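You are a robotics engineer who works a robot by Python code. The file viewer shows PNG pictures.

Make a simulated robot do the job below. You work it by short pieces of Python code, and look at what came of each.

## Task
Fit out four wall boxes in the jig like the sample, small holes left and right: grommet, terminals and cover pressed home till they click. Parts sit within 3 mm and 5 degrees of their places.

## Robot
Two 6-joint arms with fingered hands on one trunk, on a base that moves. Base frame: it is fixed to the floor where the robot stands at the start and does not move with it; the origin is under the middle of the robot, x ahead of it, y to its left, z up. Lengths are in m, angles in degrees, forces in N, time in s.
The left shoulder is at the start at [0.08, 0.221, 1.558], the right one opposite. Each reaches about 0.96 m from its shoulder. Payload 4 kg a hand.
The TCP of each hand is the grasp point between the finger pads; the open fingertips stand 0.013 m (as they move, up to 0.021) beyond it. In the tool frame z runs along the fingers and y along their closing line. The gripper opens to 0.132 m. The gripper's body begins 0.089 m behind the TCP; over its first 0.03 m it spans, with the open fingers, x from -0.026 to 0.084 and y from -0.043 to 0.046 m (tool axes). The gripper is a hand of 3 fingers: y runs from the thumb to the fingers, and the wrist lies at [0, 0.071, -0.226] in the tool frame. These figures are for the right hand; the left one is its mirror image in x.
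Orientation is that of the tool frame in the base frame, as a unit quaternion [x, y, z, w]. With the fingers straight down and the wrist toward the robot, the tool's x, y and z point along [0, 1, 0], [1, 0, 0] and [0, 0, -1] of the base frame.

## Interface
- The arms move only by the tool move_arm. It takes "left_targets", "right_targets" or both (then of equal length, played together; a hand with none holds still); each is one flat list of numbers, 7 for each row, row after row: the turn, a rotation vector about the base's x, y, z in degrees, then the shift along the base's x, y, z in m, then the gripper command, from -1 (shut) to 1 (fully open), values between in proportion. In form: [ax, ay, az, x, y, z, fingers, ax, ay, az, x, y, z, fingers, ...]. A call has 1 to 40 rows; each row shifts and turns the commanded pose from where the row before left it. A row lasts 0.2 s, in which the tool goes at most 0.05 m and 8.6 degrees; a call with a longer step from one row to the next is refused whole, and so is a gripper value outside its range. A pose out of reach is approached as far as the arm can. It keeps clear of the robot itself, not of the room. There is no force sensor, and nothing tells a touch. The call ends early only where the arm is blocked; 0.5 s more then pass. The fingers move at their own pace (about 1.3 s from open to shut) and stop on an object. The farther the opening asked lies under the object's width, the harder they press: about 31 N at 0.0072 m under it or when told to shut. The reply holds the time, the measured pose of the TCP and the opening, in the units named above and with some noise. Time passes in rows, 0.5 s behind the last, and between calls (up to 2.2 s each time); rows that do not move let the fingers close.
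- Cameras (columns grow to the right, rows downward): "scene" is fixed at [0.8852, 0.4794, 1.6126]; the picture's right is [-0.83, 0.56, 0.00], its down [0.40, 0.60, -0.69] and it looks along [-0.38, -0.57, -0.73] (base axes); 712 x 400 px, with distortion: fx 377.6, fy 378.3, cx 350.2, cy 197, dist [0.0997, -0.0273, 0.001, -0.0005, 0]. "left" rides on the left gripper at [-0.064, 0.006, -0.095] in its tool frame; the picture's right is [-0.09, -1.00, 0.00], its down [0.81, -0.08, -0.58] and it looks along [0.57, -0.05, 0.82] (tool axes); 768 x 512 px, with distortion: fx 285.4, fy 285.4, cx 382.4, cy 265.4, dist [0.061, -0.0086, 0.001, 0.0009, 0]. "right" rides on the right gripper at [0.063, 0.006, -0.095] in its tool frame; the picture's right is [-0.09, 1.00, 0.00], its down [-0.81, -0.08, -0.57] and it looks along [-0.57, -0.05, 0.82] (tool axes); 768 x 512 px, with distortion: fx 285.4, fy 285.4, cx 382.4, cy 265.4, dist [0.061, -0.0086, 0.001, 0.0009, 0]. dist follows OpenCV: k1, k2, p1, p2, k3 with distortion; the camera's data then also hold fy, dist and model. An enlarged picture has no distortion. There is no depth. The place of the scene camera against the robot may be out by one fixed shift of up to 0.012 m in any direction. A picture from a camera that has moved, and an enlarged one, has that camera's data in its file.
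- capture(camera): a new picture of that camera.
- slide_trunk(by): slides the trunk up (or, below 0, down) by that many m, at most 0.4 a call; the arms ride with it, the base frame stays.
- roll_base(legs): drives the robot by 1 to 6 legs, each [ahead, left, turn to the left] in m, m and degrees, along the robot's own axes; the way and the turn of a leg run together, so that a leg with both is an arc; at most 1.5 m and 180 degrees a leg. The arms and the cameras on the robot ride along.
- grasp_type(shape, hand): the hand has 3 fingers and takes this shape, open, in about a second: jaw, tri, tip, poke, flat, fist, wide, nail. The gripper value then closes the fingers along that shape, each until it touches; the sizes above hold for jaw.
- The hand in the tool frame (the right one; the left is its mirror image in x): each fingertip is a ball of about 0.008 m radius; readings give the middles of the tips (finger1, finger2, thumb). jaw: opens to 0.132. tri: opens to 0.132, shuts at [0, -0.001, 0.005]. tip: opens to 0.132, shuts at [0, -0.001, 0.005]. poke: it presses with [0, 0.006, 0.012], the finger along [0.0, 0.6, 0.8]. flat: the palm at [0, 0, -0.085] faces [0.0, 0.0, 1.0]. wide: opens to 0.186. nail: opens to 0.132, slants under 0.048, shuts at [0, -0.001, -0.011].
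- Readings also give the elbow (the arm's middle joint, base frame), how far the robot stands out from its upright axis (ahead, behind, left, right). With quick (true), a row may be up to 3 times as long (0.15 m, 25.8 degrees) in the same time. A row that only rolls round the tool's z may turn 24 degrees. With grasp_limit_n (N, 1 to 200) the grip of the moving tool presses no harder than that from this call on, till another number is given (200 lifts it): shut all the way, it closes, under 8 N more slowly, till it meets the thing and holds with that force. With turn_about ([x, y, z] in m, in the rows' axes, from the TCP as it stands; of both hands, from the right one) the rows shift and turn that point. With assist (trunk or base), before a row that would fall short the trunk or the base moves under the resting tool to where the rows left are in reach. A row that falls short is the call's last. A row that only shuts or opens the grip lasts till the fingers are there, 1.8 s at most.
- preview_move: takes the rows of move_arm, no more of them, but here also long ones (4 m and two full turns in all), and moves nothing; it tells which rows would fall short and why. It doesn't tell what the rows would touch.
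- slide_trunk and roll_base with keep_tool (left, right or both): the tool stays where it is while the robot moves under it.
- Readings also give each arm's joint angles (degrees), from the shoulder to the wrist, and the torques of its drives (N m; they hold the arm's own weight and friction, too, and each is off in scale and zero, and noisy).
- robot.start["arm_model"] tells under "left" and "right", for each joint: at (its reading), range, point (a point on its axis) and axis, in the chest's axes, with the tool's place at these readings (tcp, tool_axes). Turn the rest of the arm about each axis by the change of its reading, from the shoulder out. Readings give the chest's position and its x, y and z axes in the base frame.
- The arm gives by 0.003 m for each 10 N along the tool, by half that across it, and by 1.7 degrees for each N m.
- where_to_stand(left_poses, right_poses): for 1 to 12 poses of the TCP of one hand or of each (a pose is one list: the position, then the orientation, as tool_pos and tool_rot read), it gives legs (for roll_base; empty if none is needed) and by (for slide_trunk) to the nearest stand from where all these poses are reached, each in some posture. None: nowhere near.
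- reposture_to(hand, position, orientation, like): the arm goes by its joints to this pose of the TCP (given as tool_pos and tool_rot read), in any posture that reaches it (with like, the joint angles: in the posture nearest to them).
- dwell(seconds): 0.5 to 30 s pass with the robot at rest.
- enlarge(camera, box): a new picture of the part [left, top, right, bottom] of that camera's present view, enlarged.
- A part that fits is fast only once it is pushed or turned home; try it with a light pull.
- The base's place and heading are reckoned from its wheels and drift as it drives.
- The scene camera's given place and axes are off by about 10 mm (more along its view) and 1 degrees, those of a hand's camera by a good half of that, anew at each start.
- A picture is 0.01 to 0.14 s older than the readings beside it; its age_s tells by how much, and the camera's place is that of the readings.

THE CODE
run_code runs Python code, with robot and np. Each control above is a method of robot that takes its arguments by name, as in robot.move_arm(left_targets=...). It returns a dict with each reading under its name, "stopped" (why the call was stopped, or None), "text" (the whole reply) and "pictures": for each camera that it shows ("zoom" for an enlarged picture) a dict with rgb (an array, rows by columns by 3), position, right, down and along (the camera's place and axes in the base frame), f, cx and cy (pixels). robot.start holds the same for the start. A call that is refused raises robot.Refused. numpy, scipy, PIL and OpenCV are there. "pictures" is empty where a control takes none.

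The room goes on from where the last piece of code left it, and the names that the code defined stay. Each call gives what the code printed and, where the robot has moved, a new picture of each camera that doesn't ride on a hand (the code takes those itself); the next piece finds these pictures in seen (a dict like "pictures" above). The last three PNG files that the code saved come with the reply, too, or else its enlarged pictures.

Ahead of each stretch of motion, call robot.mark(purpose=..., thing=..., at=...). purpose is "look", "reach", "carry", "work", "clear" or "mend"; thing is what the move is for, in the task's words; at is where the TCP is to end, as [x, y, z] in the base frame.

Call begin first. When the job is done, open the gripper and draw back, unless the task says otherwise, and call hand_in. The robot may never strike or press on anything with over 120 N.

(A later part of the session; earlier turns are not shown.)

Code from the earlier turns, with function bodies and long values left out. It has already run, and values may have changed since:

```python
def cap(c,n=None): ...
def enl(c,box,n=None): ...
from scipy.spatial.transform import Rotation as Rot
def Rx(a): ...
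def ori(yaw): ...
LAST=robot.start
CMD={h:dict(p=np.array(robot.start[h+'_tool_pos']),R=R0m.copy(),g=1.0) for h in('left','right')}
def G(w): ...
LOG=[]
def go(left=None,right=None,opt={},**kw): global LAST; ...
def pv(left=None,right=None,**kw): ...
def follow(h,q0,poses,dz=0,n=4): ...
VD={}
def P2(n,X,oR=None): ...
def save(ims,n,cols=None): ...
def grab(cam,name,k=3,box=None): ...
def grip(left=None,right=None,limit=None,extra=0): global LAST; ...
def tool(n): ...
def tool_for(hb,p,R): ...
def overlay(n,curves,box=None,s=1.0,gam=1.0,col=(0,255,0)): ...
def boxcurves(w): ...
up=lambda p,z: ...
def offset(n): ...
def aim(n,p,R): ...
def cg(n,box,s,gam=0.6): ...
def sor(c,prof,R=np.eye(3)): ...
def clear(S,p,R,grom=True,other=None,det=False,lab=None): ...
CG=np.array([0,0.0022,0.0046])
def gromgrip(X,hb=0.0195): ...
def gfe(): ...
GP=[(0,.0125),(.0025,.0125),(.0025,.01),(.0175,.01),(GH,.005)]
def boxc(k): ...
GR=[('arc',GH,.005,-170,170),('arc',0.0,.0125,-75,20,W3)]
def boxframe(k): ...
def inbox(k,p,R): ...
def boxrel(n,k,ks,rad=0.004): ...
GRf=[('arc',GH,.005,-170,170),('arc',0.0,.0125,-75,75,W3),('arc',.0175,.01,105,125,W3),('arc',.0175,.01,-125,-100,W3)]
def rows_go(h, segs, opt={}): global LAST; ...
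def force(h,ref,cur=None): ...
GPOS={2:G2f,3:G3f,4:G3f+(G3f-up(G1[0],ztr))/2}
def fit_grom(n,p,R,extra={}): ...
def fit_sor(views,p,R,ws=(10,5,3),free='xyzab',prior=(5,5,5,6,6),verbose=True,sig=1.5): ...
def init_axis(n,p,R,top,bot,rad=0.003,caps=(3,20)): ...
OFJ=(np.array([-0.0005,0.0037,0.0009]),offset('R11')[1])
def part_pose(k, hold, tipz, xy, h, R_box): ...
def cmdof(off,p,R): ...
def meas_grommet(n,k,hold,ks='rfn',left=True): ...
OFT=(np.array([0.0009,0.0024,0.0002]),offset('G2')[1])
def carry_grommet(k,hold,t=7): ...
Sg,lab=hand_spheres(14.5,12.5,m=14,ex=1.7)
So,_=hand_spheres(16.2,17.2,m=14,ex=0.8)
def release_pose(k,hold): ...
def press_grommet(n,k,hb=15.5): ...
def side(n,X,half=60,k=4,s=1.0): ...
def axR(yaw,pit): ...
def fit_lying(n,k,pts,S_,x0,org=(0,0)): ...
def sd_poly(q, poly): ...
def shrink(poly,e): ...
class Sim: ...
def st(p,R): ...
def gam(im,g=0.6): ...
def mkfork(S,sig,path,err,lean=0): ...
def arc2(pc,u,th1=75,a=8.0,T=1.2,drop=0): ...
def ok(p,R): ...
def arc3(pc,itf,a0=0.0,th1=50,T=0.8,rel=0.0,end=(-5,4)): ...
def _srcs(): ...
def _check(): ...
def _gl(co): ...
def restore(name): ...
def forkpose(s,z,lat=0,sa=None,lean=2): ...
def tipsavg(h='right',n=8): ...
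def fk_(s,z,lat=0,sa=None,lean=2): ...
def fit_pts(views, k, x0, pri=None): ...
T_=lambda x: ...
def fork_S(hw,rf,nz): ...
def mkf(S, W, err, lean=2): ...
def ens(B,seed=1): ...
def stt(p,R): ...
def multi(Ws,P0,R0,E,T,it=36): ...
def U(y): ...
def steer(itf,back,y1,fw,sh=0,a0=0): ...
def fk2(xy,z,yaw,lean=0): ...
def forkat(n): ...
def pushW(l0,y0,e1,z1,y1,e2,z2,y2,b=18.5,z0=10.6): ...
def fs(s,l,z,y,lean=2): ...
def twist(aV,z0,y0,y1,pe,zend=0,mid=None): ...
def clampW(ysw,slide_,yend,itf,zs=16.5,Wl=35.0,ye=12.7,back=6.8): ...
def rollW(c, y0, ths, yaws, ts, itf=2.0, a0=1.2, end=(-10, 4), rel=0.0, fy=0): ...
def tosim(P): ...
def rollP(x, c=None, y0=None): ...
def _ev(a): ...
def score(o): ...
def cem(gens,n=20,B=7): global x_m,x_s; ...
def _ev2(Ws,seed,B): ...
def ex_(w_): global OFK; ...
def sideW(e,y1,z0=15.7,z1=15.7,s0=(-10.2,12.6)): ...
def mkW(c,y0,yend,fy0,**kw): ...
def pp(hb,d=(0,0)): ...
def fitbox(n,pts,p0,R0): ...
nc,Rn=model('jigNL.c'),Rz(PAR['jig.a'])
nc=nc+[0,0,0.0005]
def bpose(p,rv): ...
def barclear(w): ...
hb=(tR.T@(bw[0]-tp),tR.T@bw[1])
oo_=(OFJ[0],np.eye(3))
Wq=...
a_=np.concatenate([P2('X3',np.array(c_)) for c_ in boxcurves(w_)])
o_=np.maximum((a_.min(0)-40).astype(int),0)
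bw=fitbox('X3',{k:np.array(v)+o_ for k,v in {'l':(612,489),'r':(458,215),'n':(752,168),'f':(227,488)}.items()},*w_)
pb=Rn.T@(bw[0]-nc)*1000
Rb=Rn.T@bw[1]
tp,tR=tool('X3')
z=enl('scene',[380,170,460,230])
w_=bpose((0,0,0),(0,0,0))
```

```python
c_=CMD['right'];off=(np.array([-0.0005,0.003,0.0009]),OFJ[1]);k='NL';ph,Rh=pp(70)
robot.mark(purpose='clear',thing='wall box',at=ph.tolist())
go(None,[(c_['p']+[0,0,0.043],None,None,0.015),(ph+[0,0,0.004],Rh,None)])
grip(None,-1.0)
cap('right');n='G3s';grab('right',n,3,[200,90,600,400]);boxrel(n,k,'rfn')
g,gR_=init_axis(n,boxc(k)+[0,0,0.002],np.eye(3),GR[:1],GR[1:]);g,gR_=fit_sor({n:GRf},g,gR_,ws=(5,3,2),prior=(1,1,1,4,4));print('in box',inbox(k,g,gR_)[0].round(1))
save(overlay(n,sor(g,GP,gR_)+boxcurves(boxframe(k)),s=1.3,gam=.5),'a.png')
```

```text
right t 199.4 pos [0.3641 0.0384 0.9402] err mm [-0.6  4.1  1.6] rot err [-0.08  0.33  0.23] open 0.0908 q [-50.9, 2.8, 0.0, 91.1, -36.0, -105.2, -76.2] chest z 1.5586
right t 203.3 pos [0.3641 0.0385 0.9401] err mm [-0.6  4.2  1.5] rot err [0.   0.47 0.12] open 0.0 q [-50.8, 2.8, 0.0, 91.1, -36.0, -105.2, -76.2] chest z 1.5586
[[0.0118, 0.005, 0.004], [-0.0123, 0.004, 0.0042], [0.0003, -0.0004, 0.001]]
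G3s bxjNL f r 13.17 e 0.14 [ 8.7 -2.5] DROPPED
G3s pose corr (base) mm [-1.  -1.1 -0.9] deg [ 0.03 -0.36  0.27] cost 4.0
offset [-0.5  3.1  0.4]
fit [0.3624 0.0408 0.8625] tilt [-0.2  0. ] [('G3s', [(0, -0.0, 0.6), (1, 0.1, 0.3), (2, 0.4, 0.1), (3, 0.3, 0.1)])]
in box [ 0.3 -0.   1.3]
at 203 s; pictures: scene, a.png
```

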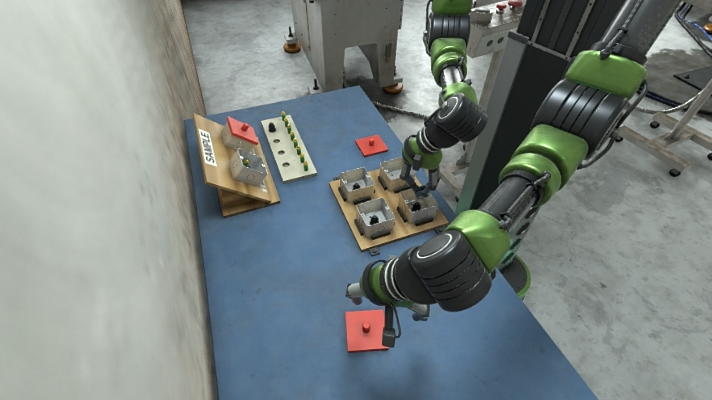

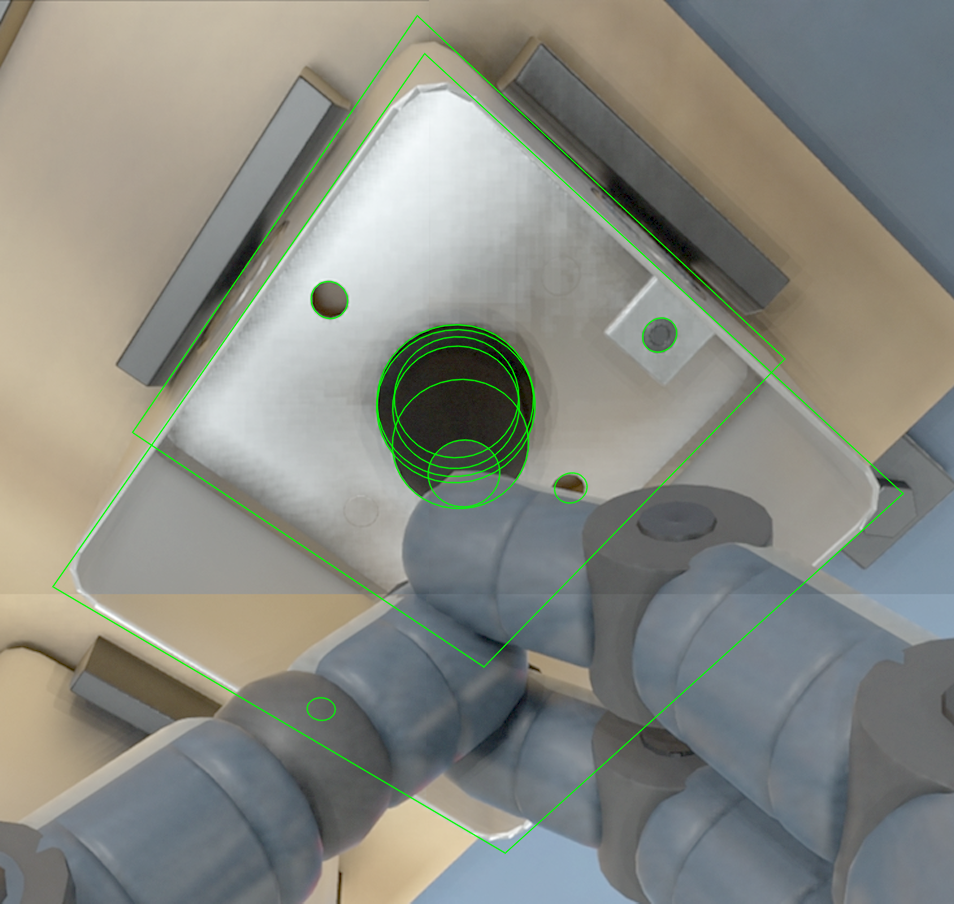

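```python
robot.mark(purpose='work',thing='grommet',at=pp(15.5)[0].tolist())
rows_go('right',[(*pp(40),-1.0,3),(*pp(15.5),-1.0,7)],opt={'grasp_limit_n':200});pr=LAST
grab('right','G3rp',2,[200,90,600,400])
robot.mark(purpose='clear',thing='grommet',at=pp(50)[0].tolist())
rows_go('right',[(*pp(38),None,3),(*pp(50),G(0.014),3)]);print('press force',force('right',LAST,pr)[0])
n='G3rq';grab('right',n,3,[200,90,600,400]);boxrel(n,k,'rfn')
g,gR_=init_axis(n,boxc(k)+[0,0,0.0015],np.eye(3),GR[:1],GR[1:]);g,gR_=fit_sor({n:GRf},g,gR_,ws=(5,3,2),prior=(1,1,1,4,4));print('in box',inbox(k,g,gR_)[0].round(1))
save(overlay(n,sor(g,GP,gR_)+boxcurves(boxframe(k)),s=1.1,gam=.5),'a.png');save(cg('G3rp',[0,0,9999,9999],1.4,.5),'b.png')
```

```text
right t 205.8 pos [0.3671 0.0357 0.8959] err mm [ 2.4  1.4 15.8] rot err [ 0.67  0.18 -0.  ] open 0.0 q [-50.2, 3.7, 0.0, 82.4, -34.9, -98.3, -72.0] chest z 1.5573
   tips [[0.011, -0.0012, 0.0007], [-0.0119, -0.0012, 0.0011], [0.0006, 0.0075, -0.0054]] tq [-3.7, 2.45, 0.06, -2.34, 3.97, 2.77, 0.73]
right t 207.4 pos [0.3638 0.039  0.9162] err mm [-0.9  4.7  1.6] rot err [-0.13  0.07  0.22] open 0.0027 q [-51.1, 3.0, 0.0, 86.8, -35.5, -102.0, -73.5] chest z 1.5575
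   tips [[0.0124, -0.0032, -0.0019], [-0.0121, -0.0029, -0.0011], [0.0002, 0.0071, -0.0057]] tq [0.82, 10.22, 0.05, 7.29, -0.44, -0.37, -0.04]
press force [  0.1 -14.9  40.2]
G3rq pose corr (base) mm [-5.1 -2.3 -2.4] deg [ 1.29 -1.71 -2.59] cost 247.3
offset [-1.   1.2  1.6]
fit [0.3633 0.0404 0.8627] tilt [-2.7  1.6] [('G3rq', [(0, -0.1, 0.9), (1, -0.0, 0.3), (2, 0.1, 1.0), (3, 1.1, 0.9)])]
in box [ 1.3 -0.2  1.5]
at 208 s; pictures: scene, a.png, b.png
```

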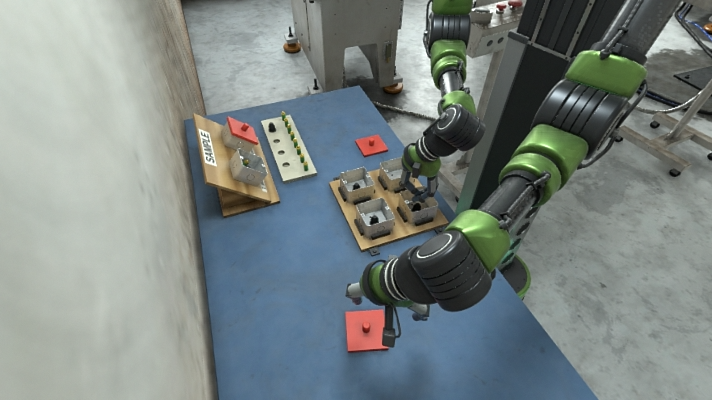

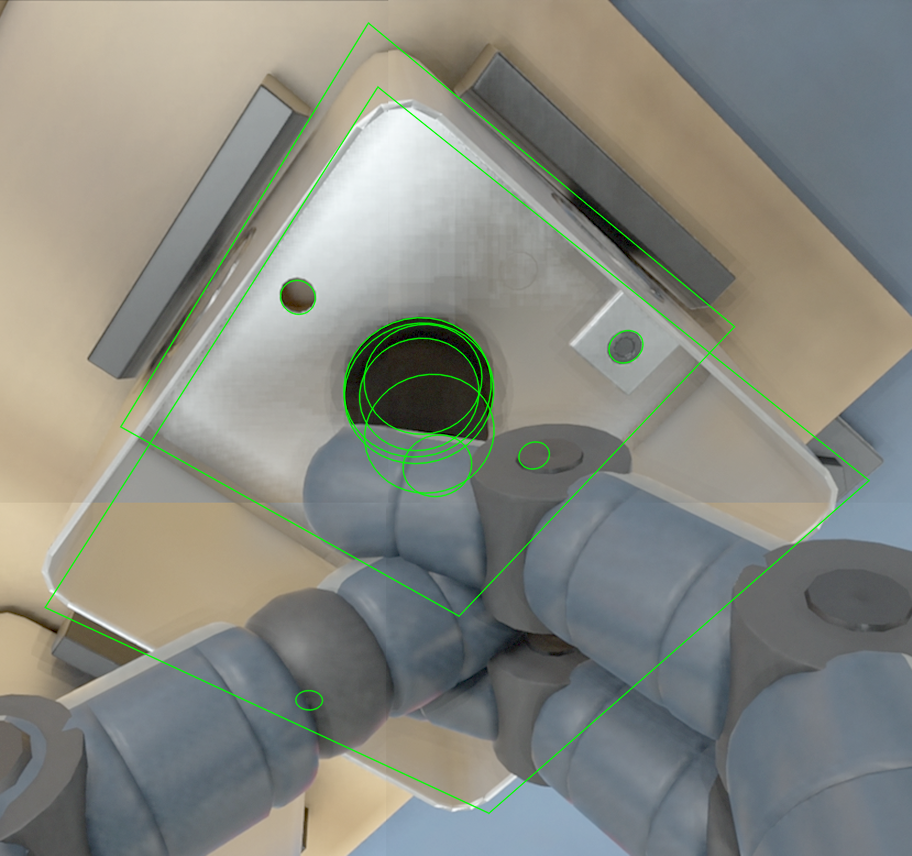

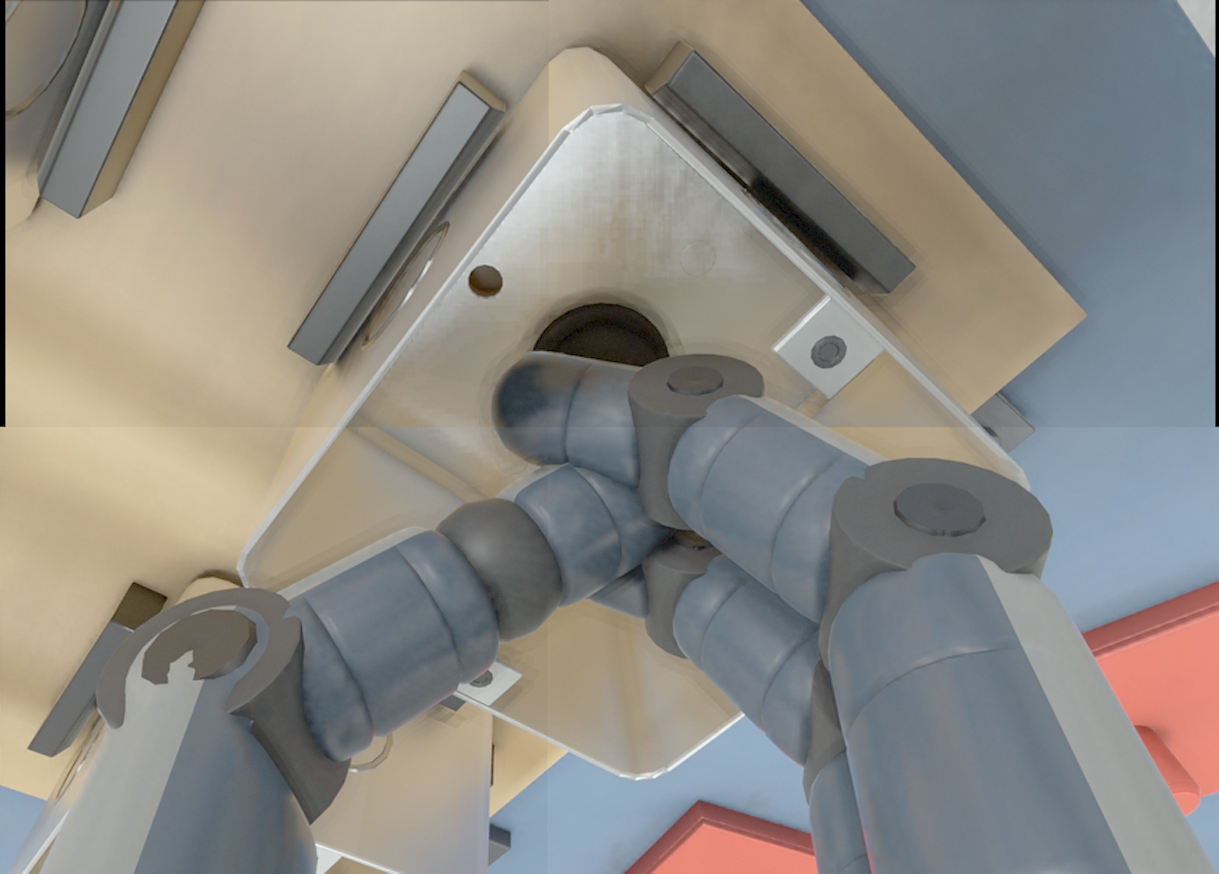

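```python
for l_ in LOG:
    t_=l_.get('right_fingertips')
    if t_ and l_['right_opening']<0.016: print(l_['clock'],l_['right_shape'],l_['right_tool_pos'],l_['right_opening'],(np.array(t_)*1000).round(1)[:,1:].tolist(),l_['right_joint torques'])
```

```text
70.6 tip [0.5569, -0.3209, 0.8863] 0.0132 [[14.3, 5.5], [13.1, 4.9], [-13.1, 3.0]] [0.69, 12.34, 0.14, 7.51, -0.34, 0.02, 0.03]
74.6 tip [0.4782, 0.0126, 0.9529] 0.0131 [[14.3, 5.5], [13.1, 4.9], [-13.1, 3.0]] [0.95, 12.71, 0.16, 7.24, -0.44, -0.14, 0.04]
76.9 tip [0.4836, 0.007, 0.9002] 0.0136 [[14.3, 5.5], [13.1, 4.9], [-13.1, 3.0]] [0.12, 12.07, 0.14, 5.8, -0.22, -0.05, 0.11]
77.9 tip [0.4816, 0.0079, 0.8993] 0.0136 [[14.3, 5.5], [13.1, 4.9], [-12.5, 3.2]] [1.77, 11.24, -0.33, 5.64, -0.31, 0.13, -0.02]
78.4 tip [0.4804, 0.008, 0.8994] 0.0136 [[14.3, 5.5], [13.1, 4.9], [-12.5, 3.2]] [1.6, 11.95, -0.55, 6.05, -0.3, -0.04, -0.04]
79.6 tip [0.4804, 0.008, 0.8994] 0.0157 [[15.0, 5.2], [14.0, 5.1], [-13.3, 2.0]] [1.53, 10.96, -0.01, 5.43, -0.35, 0.1, 0.07]
83.5 tip [0.4805, 0.0093, 0.8985] 0.0001 [[9.9, 4.7], [4.7, 4.5], [-5.8, 3.8]] [1.41, 5.9, 0.05, 0.66, 0.61, 1.28, 0.65]
84.5 tip [0.4822, 0.0101, 0.8976] 0.0003 [[10.1, 4.0], [4.7, 4.5], [-5.8, 3.8]] [0.86, 2.17, 0.02, -2.79, 1.14, 2.3, 1.04]
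86.2 tip [0.4811, 0.0078, 0.9006] 0.0071 [[11.2, 4.3], [10.9, 4.7], [-13.6, 4.0]] [0.52, 13.11, -0.06, 7.5, -0.42, -0.19, -0.01]
88.4 tip [0.4808, 0.0104, 0.8999] 0.0039 [[10.0, 5.2], [7.7, 3.9], [-8.1, 2.8]] [0.61, 14.09, 0.2, 7.65, -0.43, -0.17, 0.04]
89.7 tip [0.4812, 0.0103, 0.9024] 0.0013 [[7.4, 3.8], [6.1, 4.5], [-5.1, 2.1]] [0.22, 12.91, -0.12, 6.98, -0.24, -0.24, 0.04]
95.6 tip [0.5416, -0.3775, 0.8898] 0.0115 [[12.9, 5.2], [13.2, 5.6], [-12.8, 2.9]] [0.64, 12.54, -0.06, 7.2, -0.38, 0.19, 0.03]
99.5 tip [0.451, -0.1121, 0.9188] 0.0038 [[10.4, 5.5], [10.5, 4.3], [-9.6, 3.6]] [0.92, 8.27, -0.17, 7.4, -0.4, 0.08, -0.04]
104.3 tip [0.5411, -0.378, 0.8852] 0.0123 [[14.0, 4.3], [15.7, 4.3], [-11.6, 2.6]] [0.02, 12.74, -0.37, 7.4, -0.3, 0.16, 0.12]
105.4 tip [0.5412, -0.3774, 0.8992] 0.0113 [[14.0, 4.3], [14.2, 4.9], [-11.0, 3.3]] [0.92, 12.67, 0.14, 8.04, -0.25, 0.07, 0.02]
108.6 tip [0.4485, -0.1126, 0.9144] 0.0113 [[14.0, 4.3], [14.2, 4.9], [-11.0, 3.3]] [-0.06, 9.03, -0.24, 7.04, -0.37, -0.02, 0.17]
110.1 tip [0.4505, -0.1112, 0.9009] 0.0113 [[14.0, 4.3], [13.9, 3.9], [-11.0, 3.3]] [0.29, 8.89, 0.0, 7.22, -0.36, 0.1, 0.13]
110.9 tip [0.451, -0.1096, 0.9014] 0.0113 [[14.0, 4.3], [13.9, 3.9], [-11.0, 3.3]] [0.46, 9.47, -0.08, 7.92, -0.15, -0.15, 0.02]
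115.5 tip [0.4489, -0.1102, 0.9002] 0.0 [[6.1, 4.0], [5.1, 3.4], [-5.1, 3.1]] [-0.54, 0.09, -0.08, -4.63, 2.85, 2.48, 1.26]
117.8 tip [0.4506, -0.1094, 0.9155] 0.0136 [[15.1, 5.1], [14.9, 4.1], [-15.9, 3.7]] [0.21, 9.53, 0.2, 6.85, -0.5, 0.01, 0.0]
123.4 tip [0.5272, -0.4348, 0.8862] 0.0107 [[14.3, 5.8], [11.6, 4.3], [-12.6, 3.9]] [0.21, 12.67, -0.24, 7.4, -0.19, 0.23, 0.09]
124.5 tip [0.5276, -0.4358, 0.9004] 0.0108 [[14.3, 5.8], [11.6, 4.3], [-12.6, 3.9]] [0.37, 12.21, 0.14, 7.93, -0.22, 0.17, -0.02]
129.4 tip [0.364, 0.0377, 0.9157] 0.0119 [[13.9, 5.6], [12.0, 3.0], [-13.6, 3.7]] [1.43, 9.03, -0.27, 7.55, -0.42, -0.14, 0.02]
130.8 tip [0.364, 0.0376, 0.9009] 0.0118 [[13.9, 5.6], [12.0, 3.0], [-13.6, 3.7]] [1.0, 9.47, -0.01, 6.69, -0.37, -0.2, 0.03]
134.5 tip [0.3646, 0.037, 0.9755] 0.0155 [[15.2, 4.6], [15.4, 5.0], [-16.4, 4.6]] [0.25, 9.69, -0.17, 7.41, -0.41, -0.24, -0.06]
135.4 flat [0.3647, 0.037, 0.9756] 0.0 [[22.5, 15.9], [23.6, 16.0], [22.1, 2.1]] [0.61, 8.96, -0.01, 7.47, -0.31, -0.19, 0.06]
140.6 flat [0.3647, 0.037, 0.9756] 0.0 [[23.4, 15.8], [25.4, 15.9], [21.9, 1.0]] [0.56, 9.35, -0.6, 7.02, -0.4, -0.15, 0.06]
141.5 fist [0.3647, 0.037, 0.9756] 0.0 [[-34.2, -75.4], [-35.6, -75.3], [0.8, 6.9]] [0.78, 9.09, -0.04, 7.23, -0.38, -0.09, 0.1]
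143.1 poke [0.3647, 0.037, 0.9756] 0.0 [[-16.6, -41.6], [-16.9, -42.6], [39.0, -16.9]] [0.39, 9.2, 0.08, 7.33, -0.34, -0.08, 0.05]
144.9 flat [0.3647, 0.037, 0.9756] 0.0001 [[26.6, 15.6], [25.7, 16.0], [23.7, 1.2]] [0.42, 9.83, -0.2, 7.31, -0.33, -0.1, 0.04]
148.5 flat [0.3688, 0.0472, 0.9427] 0.0001 [[26.6, 15.6], [25.7, 16.0], [23.7, 1.2]] [1.16, 7.2, -0.11, 7.57, -0.07, 0.34, 0.0]
150.4 flat [0.3696, 0.0468, 0.8888] 0.0001 [[26.6, 15.6], [25.7, 16.0], [23.7, 1.2]] [0.1, 7.83, -0.32, 7.47, -0.2, 0.39, 0.1]
152.4 flat [0.3816, 0.0523, 0.8925] 0.0001 [[29.0, 17.0], [27.8, 17.1], [24.7, 0.2]] [2.06, 10.86, 0.26, 7.81, -0.97, 1.8, -0.22]
154.7 flat [0.376, 0.0481, 0.8876] 0.0001 [[24.0, 16.5], [22.4, 16.2], [22.8, 1.0]] [0.22, 7.08, -0.26, 7.98, -0.22, 0.47, 0.05]
156.7 flat [0.3963, 0.0473, 0.911] 0.0001 [[24.5, 15.9], [23.2, 15.5], [24.1, 1.0]] [-0.09, 8.8, -0.1, 7.6, -0.37, 0.16, 0.08]
159.2 flat [0.391, 0.0584, 0.9067] 0.0001 [[26.1, 16.8], [23.2, 15.5], [24.1, 1.0]] [0.33, 6.82, -0.15, 7.73, 0.03, 0.41, 0.04]
161.0 flat [0.3695, 0.0527, 0.8892] 0.0001 [[26.4, 16.4], [23.1, 15.7], [24.1, 1.0]] [0.53, 6.31, -0.27, 7.56, -0.06, 0.47, 0.06]
162.6 flat [0.3822, 0.0554, 0.8929] 0.0001 [[26.4, 16.4], [23.1, 15.7], [24.1, 1.0]] [0.11, 8.21, -0.21, 7.39, -0.12, 0.4, 0.08]
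164.2 flat [0.3825, 0.0592, 0.8931] 0.0001 [[26.4, 16.4], [23.1, 15.7], [24.1, 1.0]] [0.06, 8.63, -0.5, 7.28, -0.15, 0.44, 0.05]
166.3 flat [0.3996, 0.0576, 0.9107] 0.0001 [[26.4, 16.4], [23.1, 15.7], [24.1, 1.0]] [-0.06, 9.74, -0.44, 7.76, -0.36, 0.17, 0.05]
169.0 flat [0.3901, 0.0655, 0.9074] 0.0001 [[26.4, 16.4], [23.1, 15.7], [24.1, 1.0]] [0.52, 6.25, -0.48, 6.3, 0.09, 0.39, 0.1]
171.5 flat [0.3804, 0.0626, 0.9088] 0.0001 [[26.4, 16.4], [23.1, 15.7], [24.1, 1.0]] [0.79, 8.67, -0.02, 8.02, -0.25, 0.11, 0.03]
173.8 flat [0.3869, 0.0562, 0.8919] 0.0001 [[26.4, 16.4], [23.1, 15.7], [24.1, 1.0]] [0.73, 8.98, 0.1, 7.56, -0.19, 0.3, -0.05]
176.2 flat [0.4002, 0.0655, 0.91] 0.0001 [[26.4, 16.4], [23.1, 15.7], [24.1, 1.0]] [1.33, 8.88, 0.09, 7.36, -0.04, 0.3, 0.06]
178.8 flat [0.3884, 0.0614, 0.9047] 0.0001 [[26.4, 16.4], [23.1, 15.7], [24.1, 1.0]] [0.62, 6.67, -0.17, 6.36, -0.02, 0.56, 0.0]
181.4 flat [0.3711, 0.0504, 0.8996] 0.0001 [[26.4, 16.4], [23.1, 15.7], [24.1, 1.0]] [1.09, 6.67, -0.27, 7.92, 0.01, 0.33, -0.02]
185.5 flat [0.3644, 0.0376, 0.9441] 0.0001 [[26.4, 16.4], [23.1, 15.7], [24.1, 1.0]] [0.66, 10.35, -0.29, 7.03, -0.36, -0.3, 0.12]
203.3 tip [0.3641, 0.0385, 0.9401] 0.0 [[5.0, 4.0], [4.0, 4.2], [-0.4, 1.0]] [0.98, 9.87, 0.1, 7.53, -0.43, -0.24, 0.0]
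205.8 tip [0.3671, 0.0357, 0.8959] 0.0 [[-1.2, 0.7], [-1.2, 1.1], [7.5, -5.4]] [-3.7, 2.45, 0.06, -2.34, 3.97, 2.77, 0.73]
207.4 tip [0.3638, 0.039, 0.9162] 0.0027 [[-3.2, -1.9], [-2.9, -1.1], [7.1, -5.7]] [0.82, 10.22, 0.05, 7.29, -0.44, -0.37, -0.04]
at 208 s; pictures: none, as the robot has not moved
```

```python
p,R=gromgrip(GPOS[4],0.0183);p=p-OFT[0];R=OFT[1].T@R;c=CMD['right']
robot.mark(purpose='reach',thing='grommet',at=p.tolist())
W_=[(up(c['p'],0.94),None,G(0.014),0.02),(up(c['p']+0.15*(p-c['p']),0.96),None,G(0.06)),(up(c['p']+0.5*(p-c['p']),0.96),None,G(0.06)),(up(p+0.1*(c['p']-p),0.95),R,G(0.03)),(p+[0,0,0.04],None,None,0.025),(p+[0,0,0.024],None,None,0.012)]
pv(None,W_);go(None,W_);print(LAST['right_fingertips'])
n='G4';cap('right');grab('right',n,3,[260,130,510,320]);tp,tR=tool(n)
g,gR_=init_axis(n,GPOS[4],np.eye(3),GR[:1],GR[1:]);g,gR_=fit_sor({n:gfe()},g,np.eye(3),free='xyz',prior=(3,3,.7,1,1));print(g,tR.T@(g+[0,0,0.0183]-tp)*1000,offset(n)[0])
save(overlay(n,sor(g,GP),box=np.array([0,0,9999,9999]),s=1.3,gam=.55),'a.png')
```

```text
20 rows every row is in reach
right fingertips at the last pose, as now bent (base frame): [[0.503, -0.501, 0.91], [0.524, -0.489, 0.91], [0.509, -0.487, 0.915]]
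right t 213.0 pos [ 0.5116 -0.4911  0.9092] err mm [-1.2  6.   0.8] rot err [0.14 0.02 0.07] open 0.0293 q [28.7, 12.4, 0.0, 74.1, -22.3, -55.9, -140.9] chest z 1.5579
[[0.0123, 0.0231, 0.0057], [-0.012, 0.022, 0.0051], [0.0, -0.0241, 0.0036]]
fit [ 0.5119 -0.4934  0.8617] tilt [0. 0.] [('G4', [(0, 0.4, 0.8), (1, -0.2, 0.3), (2, 0.7, 0.1), (3, 0.4, 0.2)])]
[ 0.5119 -0.4934  0.8617] [ 1.2917 -2.4944 28.8553] [-0.0002  0.0052  0.0006]
at 213 s; pictures: scene, a.png
```

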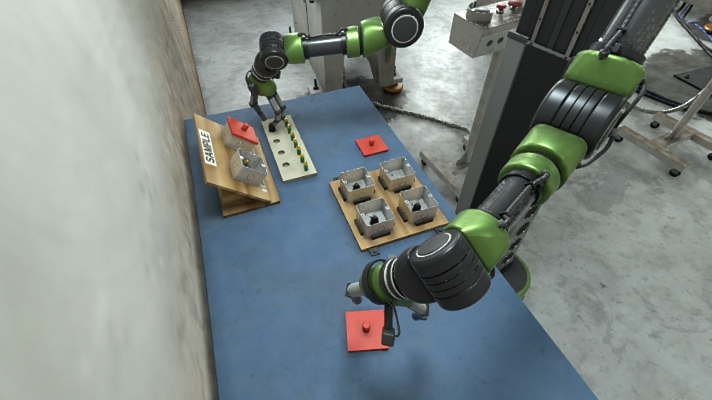

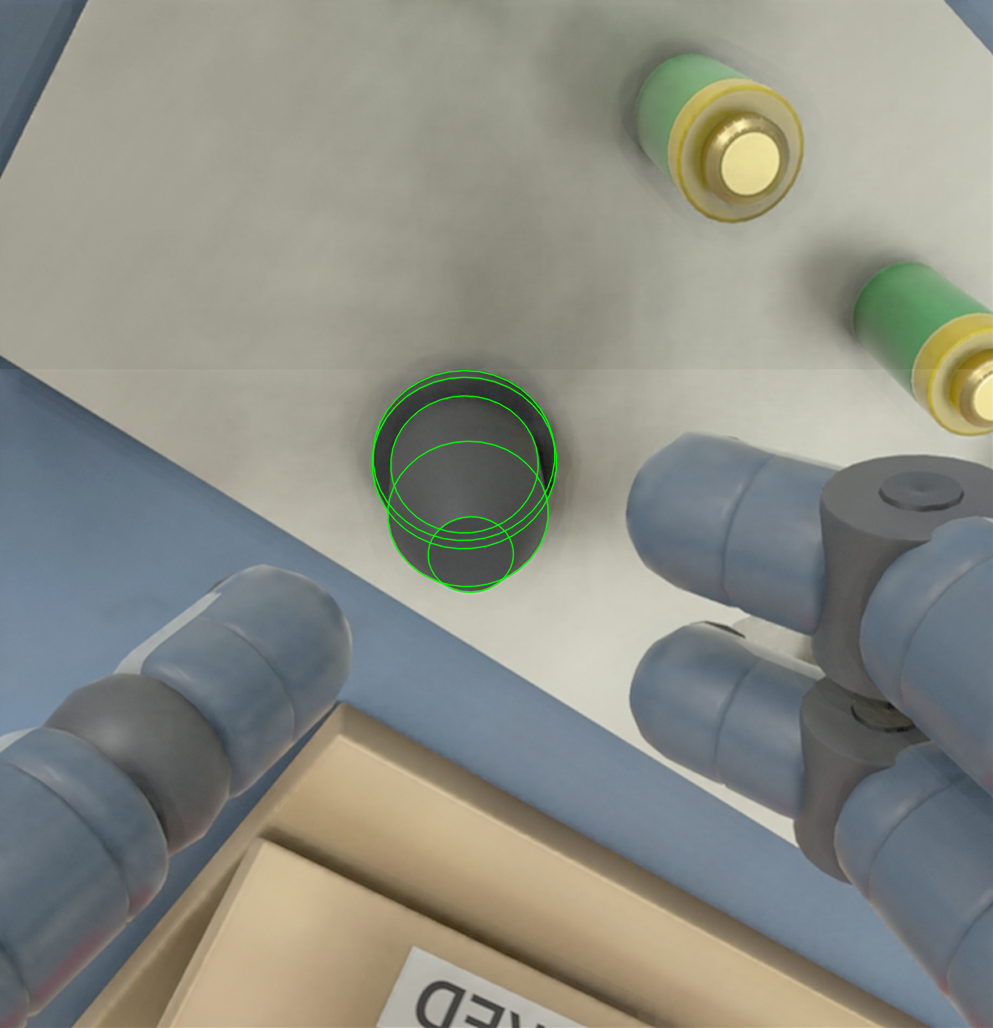

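```python
g4=g.copy();p,R=aim('G4',*gromgrip(g4,0.0178))
rows_go('right',[(p+[0,0,0.009],R,None,2),(p,R,None,2)])
n='G4a';cap('right');grab('right',n,3,[260,160,510,320]);tp,tR=tool(n)
g,gR_=init_axis(n,g4,np.eye(3),GR[:1],GR[1:]);g,gR_=fit_sor({n:gfe()},g,np.eye(3),free='xyz',prior=(3,3,.7,1,1));e=tR.T@(g+[0,0,0.0178]-tp)*1000;print('grip point in tool',e.round(1),'want',CG*1000)
if abs(e[0])<0.7 and abs(e[1]-2.2)<1.3 and abs(e[2]-4.6)<1:
    grip(None,G(0.004),limit=7)
    n='G4b';cap('right');grab('right',n,4,[290,170,480,296]);tp,tR=tool(n);g,gR_=fit_grom(n,g,np.eye(3));gh=(tR.T@(g-tp),tR.T@gR_);print(gh[0]*1000,gh[1][:,2])
save(overlay(n,sor(g,GP,gR_),box=np.array([0,0,9999,9999]),s=1.3,gam=.55),'a.png')
```

```text
right t 214.2 pos [ 0.5123 -0.4959  0.885 ] err mm [-1.   4.7  1.5] rot err [-0.03  0.12 -0.14] open 0.0293 q [29.1, 13.5, 0.0, 68.3, -23.6, -51.1, -138.9] chest z 1.5579
   tips [[0.0123, 0.0231, 0.0057], [-0.0121, 0.0228, 0.0052], [0.0, -0.0241, 0.0036]] tq [0.75, 14.28, 0.23, 7.22, -0.34, 0.36, 0.05]
fit [ 0.5121 -0.4938  0.862 ] tilt [0. 0.] [('G4a', [(0, 0.3, 0.9), (1, -0.3, 0.2), (2, 0.4, 0.1), (3, 0.3, 0.1)])]
grip point in tool [-0.7  2.6  4.9] want [0.  2.2 4.6]
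right t 215.7 pos [ 0.5126 -0.4962  0.8851] err mm [-0.7  4.4  1.6] rot err [-0.03  0.12 -0.14] open 0.0099 q [29.1, 13.5, 0.0, 68.3, -23.6, -51.1, -139.0] chest z 1.5579
[[0.012, 0.016, 0.005], [-0.0126, 0.0151, 0.0051], [0.0003, -0.0126, 0.0043]]
fit [ 0.5114 -0.4929  0.8621] tilt [-0.   1.2] [('G4b', [(0, -0.0, 0.8), (1, -0.1, 0.8)])]
[-0.1956  3.1791 22.7036] [-0.0123  0.0695 -0.9975]
at 216 s; pictures: scene, a.png
```

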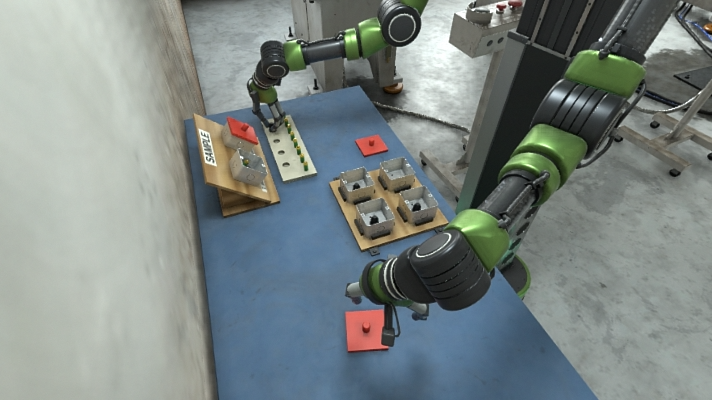

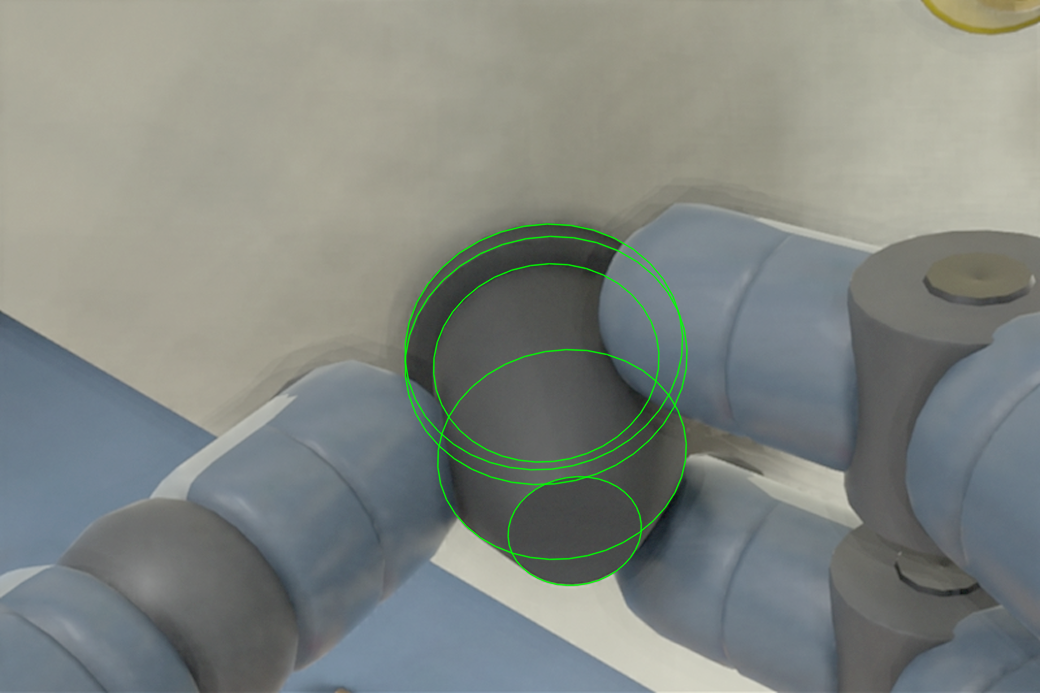

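```python
p,R=cmdof(OFJ,*part_pose('NR',gh,-0.0065,(0,0),24,ori(135)@Rx(-5.5)));print(follow('right',LAST['right_joint angles'],[(p+[0,0,.05],R),(p-[0,0,.015],R)]))
if carry_grommet('NR',gh,t=5.5):
    cap('right');gh=meas_grommet('G4c','NR',gh,'crfn');print(LAST['right_fingertips'])
```

```text
(np.float64(0.0), np.float64(14.7), 88, [[-37, -14, 0, 112, -35, -100, -89], [-37, -13, 0, 100, -34, -91, -83]])
right t 216.8 pos [ 0.5118 -0.4957  0.8988] err mm [-1.5  4.9  1.3] rot err [-0.11 -0.02 -0.14] open 0.0098 q [29.1, 12.9, 0.0, 71.3, -22.8, -53.3, -140.2] chest z 1.5579
   tips [[0.012, 0.016, 0.005], [-0.0126, 0.0151, 0.0051], [0.0001, -0.0134, 0.005]] tq [0.53, 13.0, -0.02, 7.86, -0.16, 0.23, -0.01]
right t 221.5 pos [ 0.3352 -0.0818  0.915 ] err mm [-0.9  4.9  2. ] rot err [ 0.06  0.15 -0.11] open 0.0105 q [-38.0, -13.6, 0.0, 103.7, -34.1, -94.2, -83.8] chest z 1.5573
G4c pose corr (base) mm [-0.4 -0.5 -0.2] deg [-0.    0.06  0.01] cost 0.8
offset [0.4 3.6 1. ]
fit [ 0.3338 -0.0783  0.8919] tilt [ 2.8 -1.4] [('G4c', [(0, -0.1, 0.4), (1, -0.0, 0.7)])]
hold [-0.1  3.3 22.5] [-0.0299  0.0542 -0.9981] stem [ 0.5  0.2 24.3] wall 8.6
[[0.0123, 0.0144, 0.0045], [-0.0116, 0.015, 0.005], [0.0006, -0.0131, 0.0046]]
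at 221 s; pictures: scene, a.png
```

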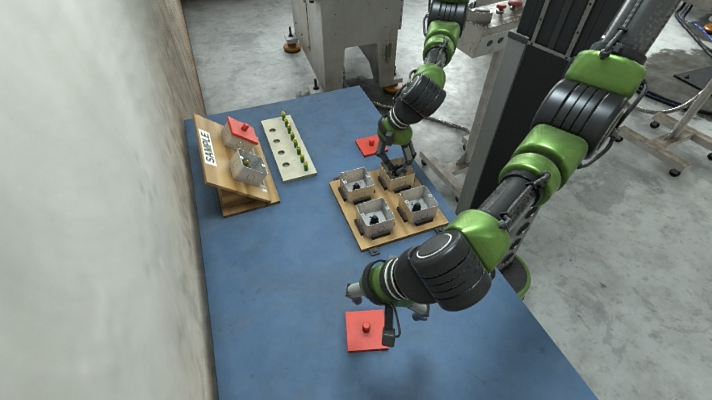

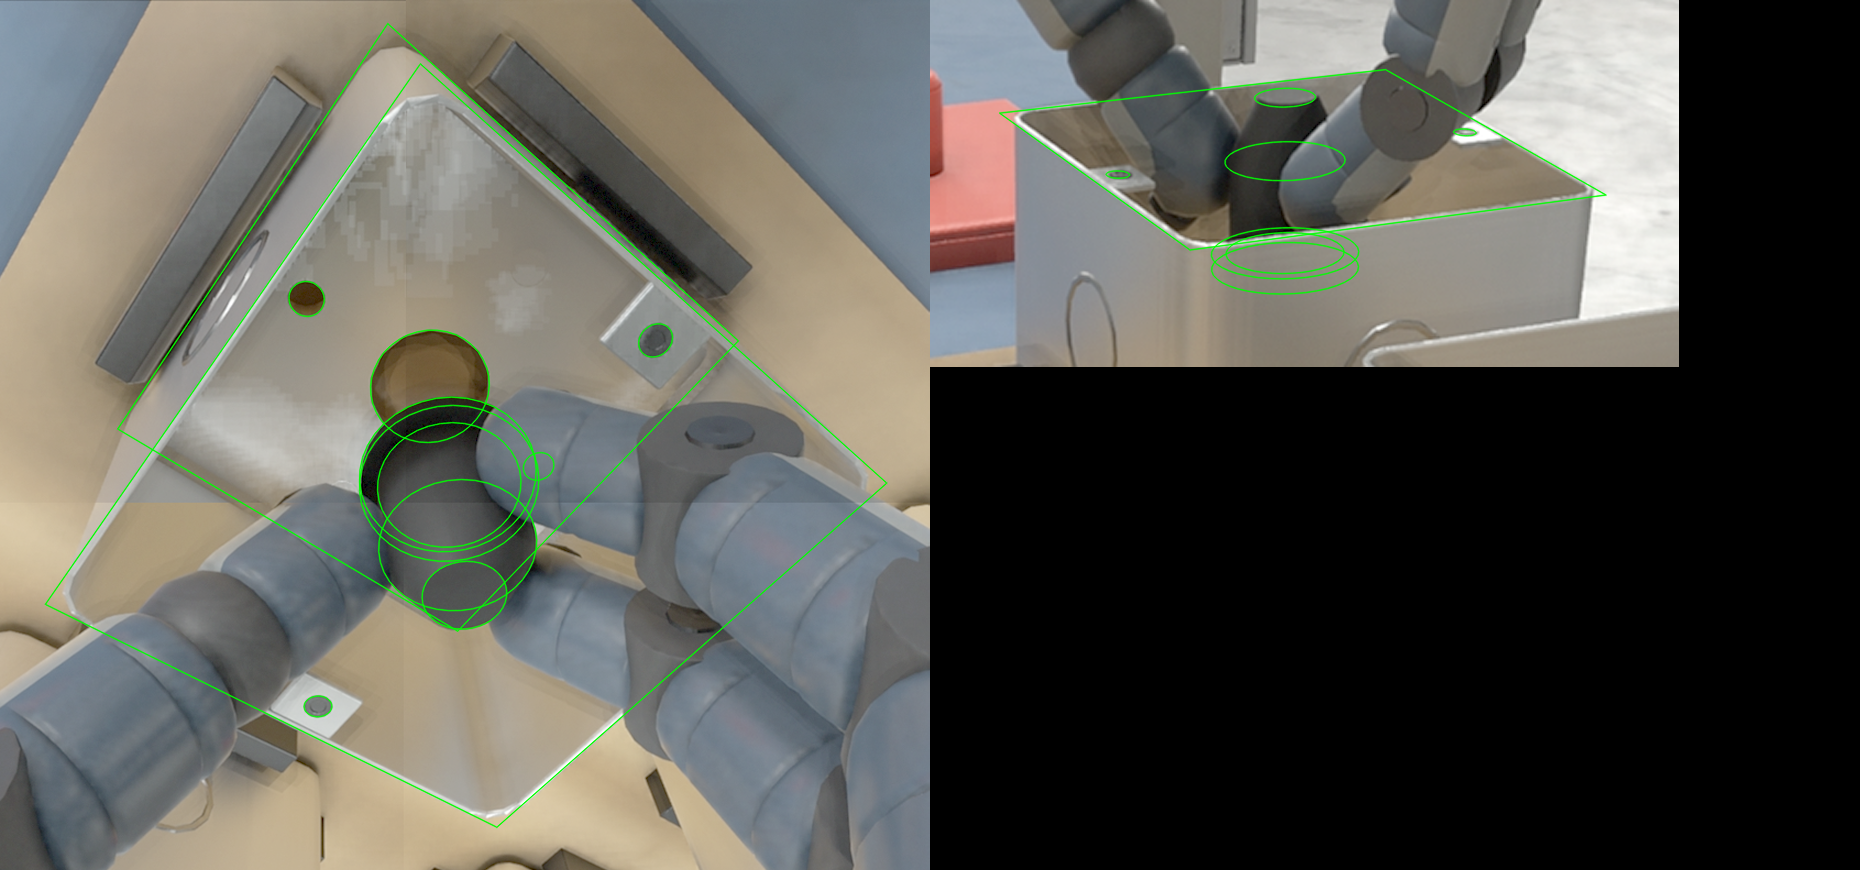

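```python
k='NR';h2=(gh[0]+[0,-0.0007,0],gh[1]);h_,Rb=release_pose(k,h2);h_+=1.0
p,R=aim('G4c',*part_pose(k,h2,-0.0065,(0,0),h_,Rb))
robot.mark(purpose='carry',thing='grommet',at=p.tolist())
rows_go('right',[(p+[0,0,0.005],R,None,2),(p,None,None,2)],opt={'grasp_limit_n':2.5})
cap('right');gh=meas_grommet('G4d',k,gh,'rfn',False);tp,tR=tool('G4d');print('opened wall',round(clear(So,*inbox(k,tp,tR),grom=False,det=True,lab=lab)['wall'][0]-1.4,1),np.degrees(inbox(k,tp,tR@gh[1])[1][:2,2]))
```

```text
release at 10.5 [135.1   6.2  -0.1] part tilt [ 3.3 -1.1]
right t 222.7 pos [ 0.3353 -0.0806  0.9021] err mm [-0.   5.8  1.9] rot err [ 0.27 -0.03 -0.19] open 0.0095 q [-37.7, -13.6, 0.0, 101.8, -33.4, -92.2, -82.8] chest z 1.5573
   tips [[0.0121, 0.0167, 0.0055], [-0.0124, 0.0147, 0.0057], [-0.0001, -0.0133, 0.0057]] tq [0.58, 3.77, 0.06, 6.89, -0.22, -0.19, 0.02]
G4d pose corr (base) mm [-0.8 -0.5  0.6] deg [-0.    0.   -0.03] cost 0.2
offset [-0.1  3.5  1.5]
fit [ 0.3327 -0.0779  0.8795] tilt [ 1.9 -2.6] [('G4d', [(0, 0.2, 0.7), (1, 0.1, 0.5)])]
hold [-0.2  3.1 22.7] [-0.0092  0.0553 -0.9984] stem [-0.6  0.5 11.9] wall 1.1
opened wall 0.0 [ 2.4984 -2.0582]
at 223 s; pictures: scene, a.png
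```

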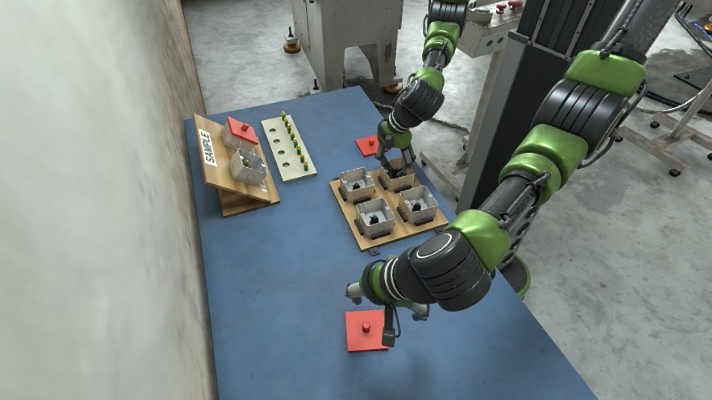

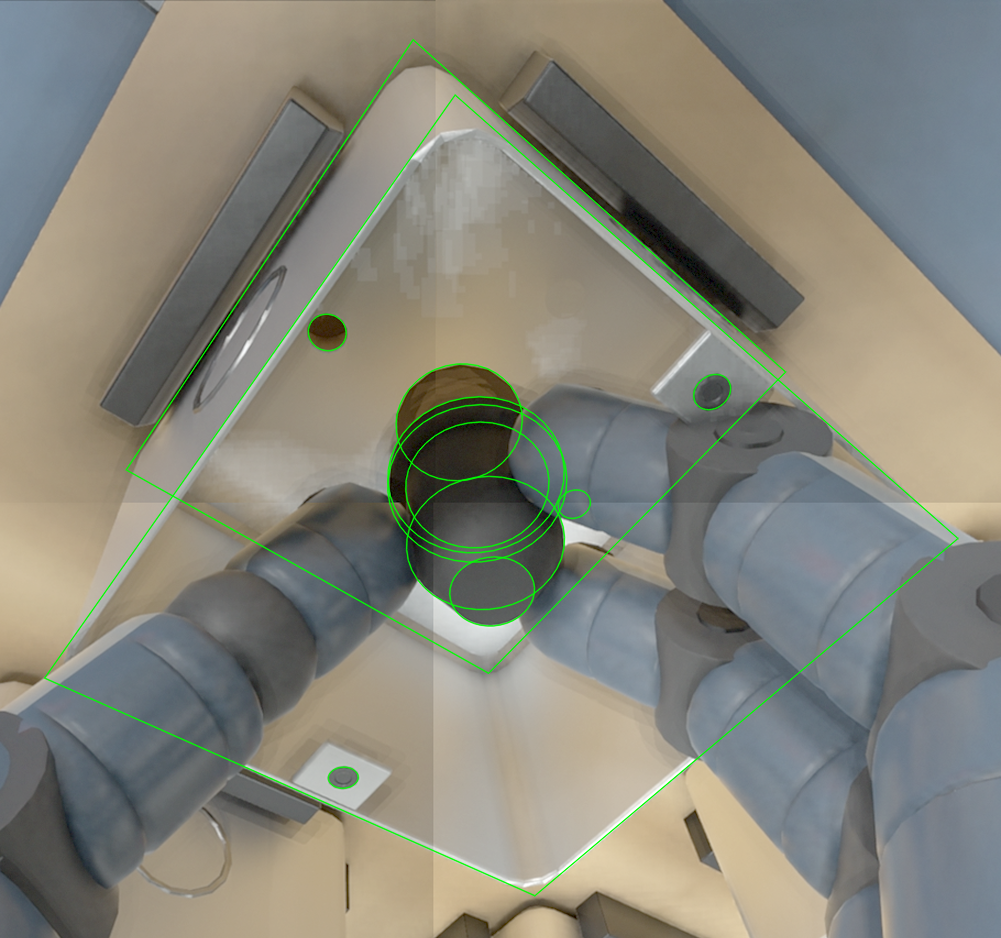

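```python
robot.mark(purpose='clear',thing='grommet',at=CMD['right']['p'].tolist())
rows_go('right',[(None,None,G(0.020),1),(None,None,None,1)])
n='G4e';cap('right');grab('right',n,3,[200,90,600,400]);boxrel(n,k,'rfn')
g,gR_=init_axis(n,boxc(k)+[0,0,0.002],np.eye(3),GR[:1],GR[1:]);g,gR_=fit_sor({n:GRf},g,gR_,ws=(5,3,2),prior=(1,1,1,4,4));print('in box',inbox(k,g,gR_)[0].round(1))
save(overlay(n,sor(g,GP,gR_)+boxcurves(boxframe(k)),s=1.1,gam=.5),'a.png')
```

```text
right t 224.6 pos [ 0.3335 -0.0809  0.9048] err mm [-1.8  5.5  4.6] rot err [ 0.35  0.11 -0.29] open 0.0209 q [-37.6, -13.7, 0.0, 102.2, -33.2, -92.4, -83.1] chest z 1.5573
   tips [[0.0128, 0.0204, 0.005], [-0.0114, 0.0201, 0.0067], [0.0003, -0.0178, 0.0038]] tq [0.98, 3.11, 0.05, 4.95, -0.64, 0.15, 0.15]
G4e pose corr (base) mm [0.6 0.2 0. ] deg [-0.11  0.05 -0.13] cost 0.7
offset [-0.   3.7  3.9]
fit [ 0.3336 -0.0777  0.8627] tilt [-9.8  1.2] [('G4e', [(0, 0.0, 1.2), (1, 0.0, 0.2), (2, -0.1, 0.3), (3, 0.6, 0.4)])]
in box [0.5 0.7 1.6]
at 225 s; pictures: scene, a.png
```

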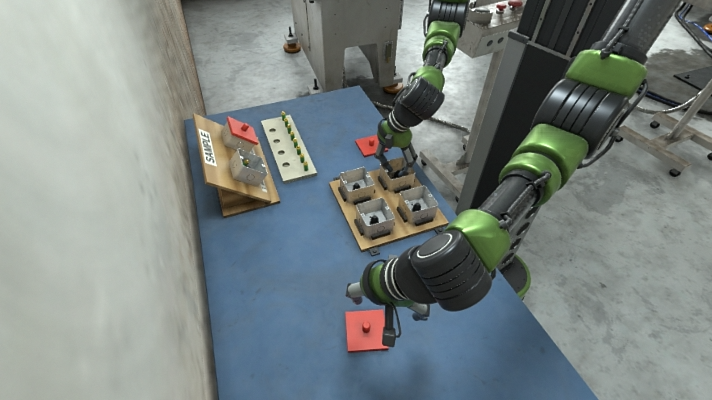

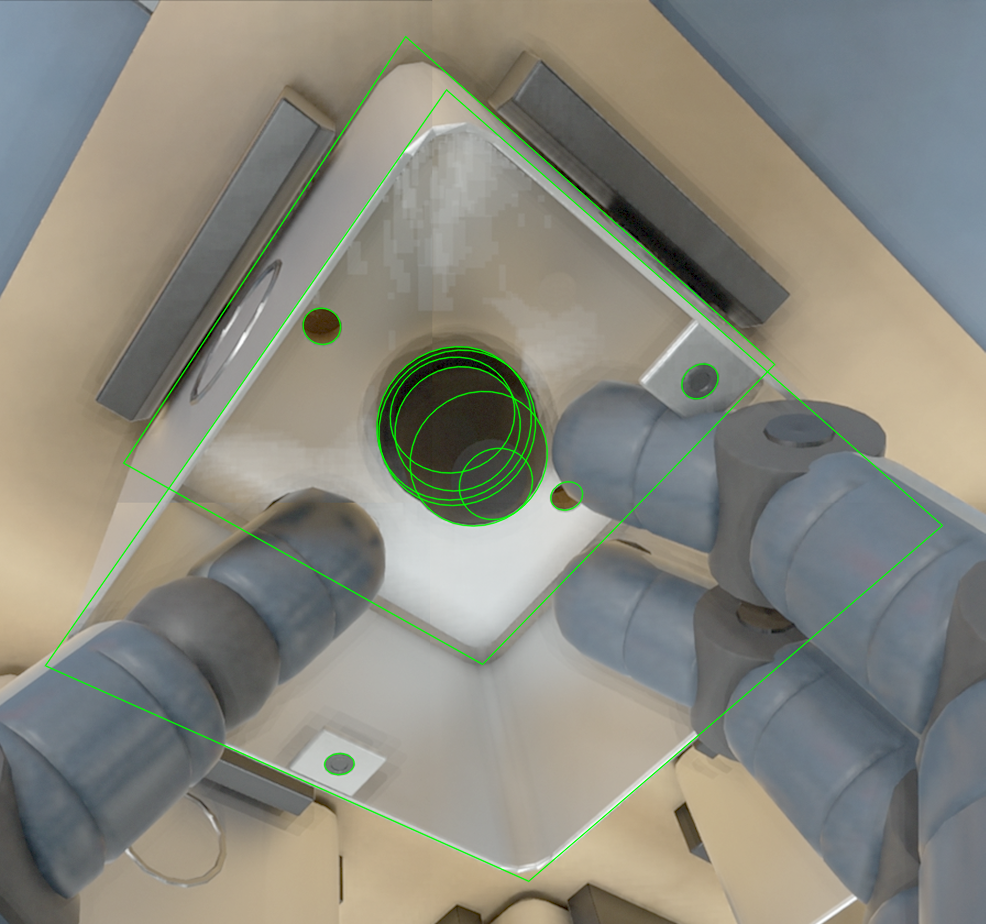

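```python
grab('right','G4z',6,[335,185,430,285]);VD['G4z']=VD['G4e'];save(cg('G4z',[0,0,9999,9999],1.5,0.35),'a.png')
z=enl('scene',[372,150,422,195]);save(gam(z['rgb']),'b.png')
```

```text
at 225 s; pictures: a.png, b.png
```

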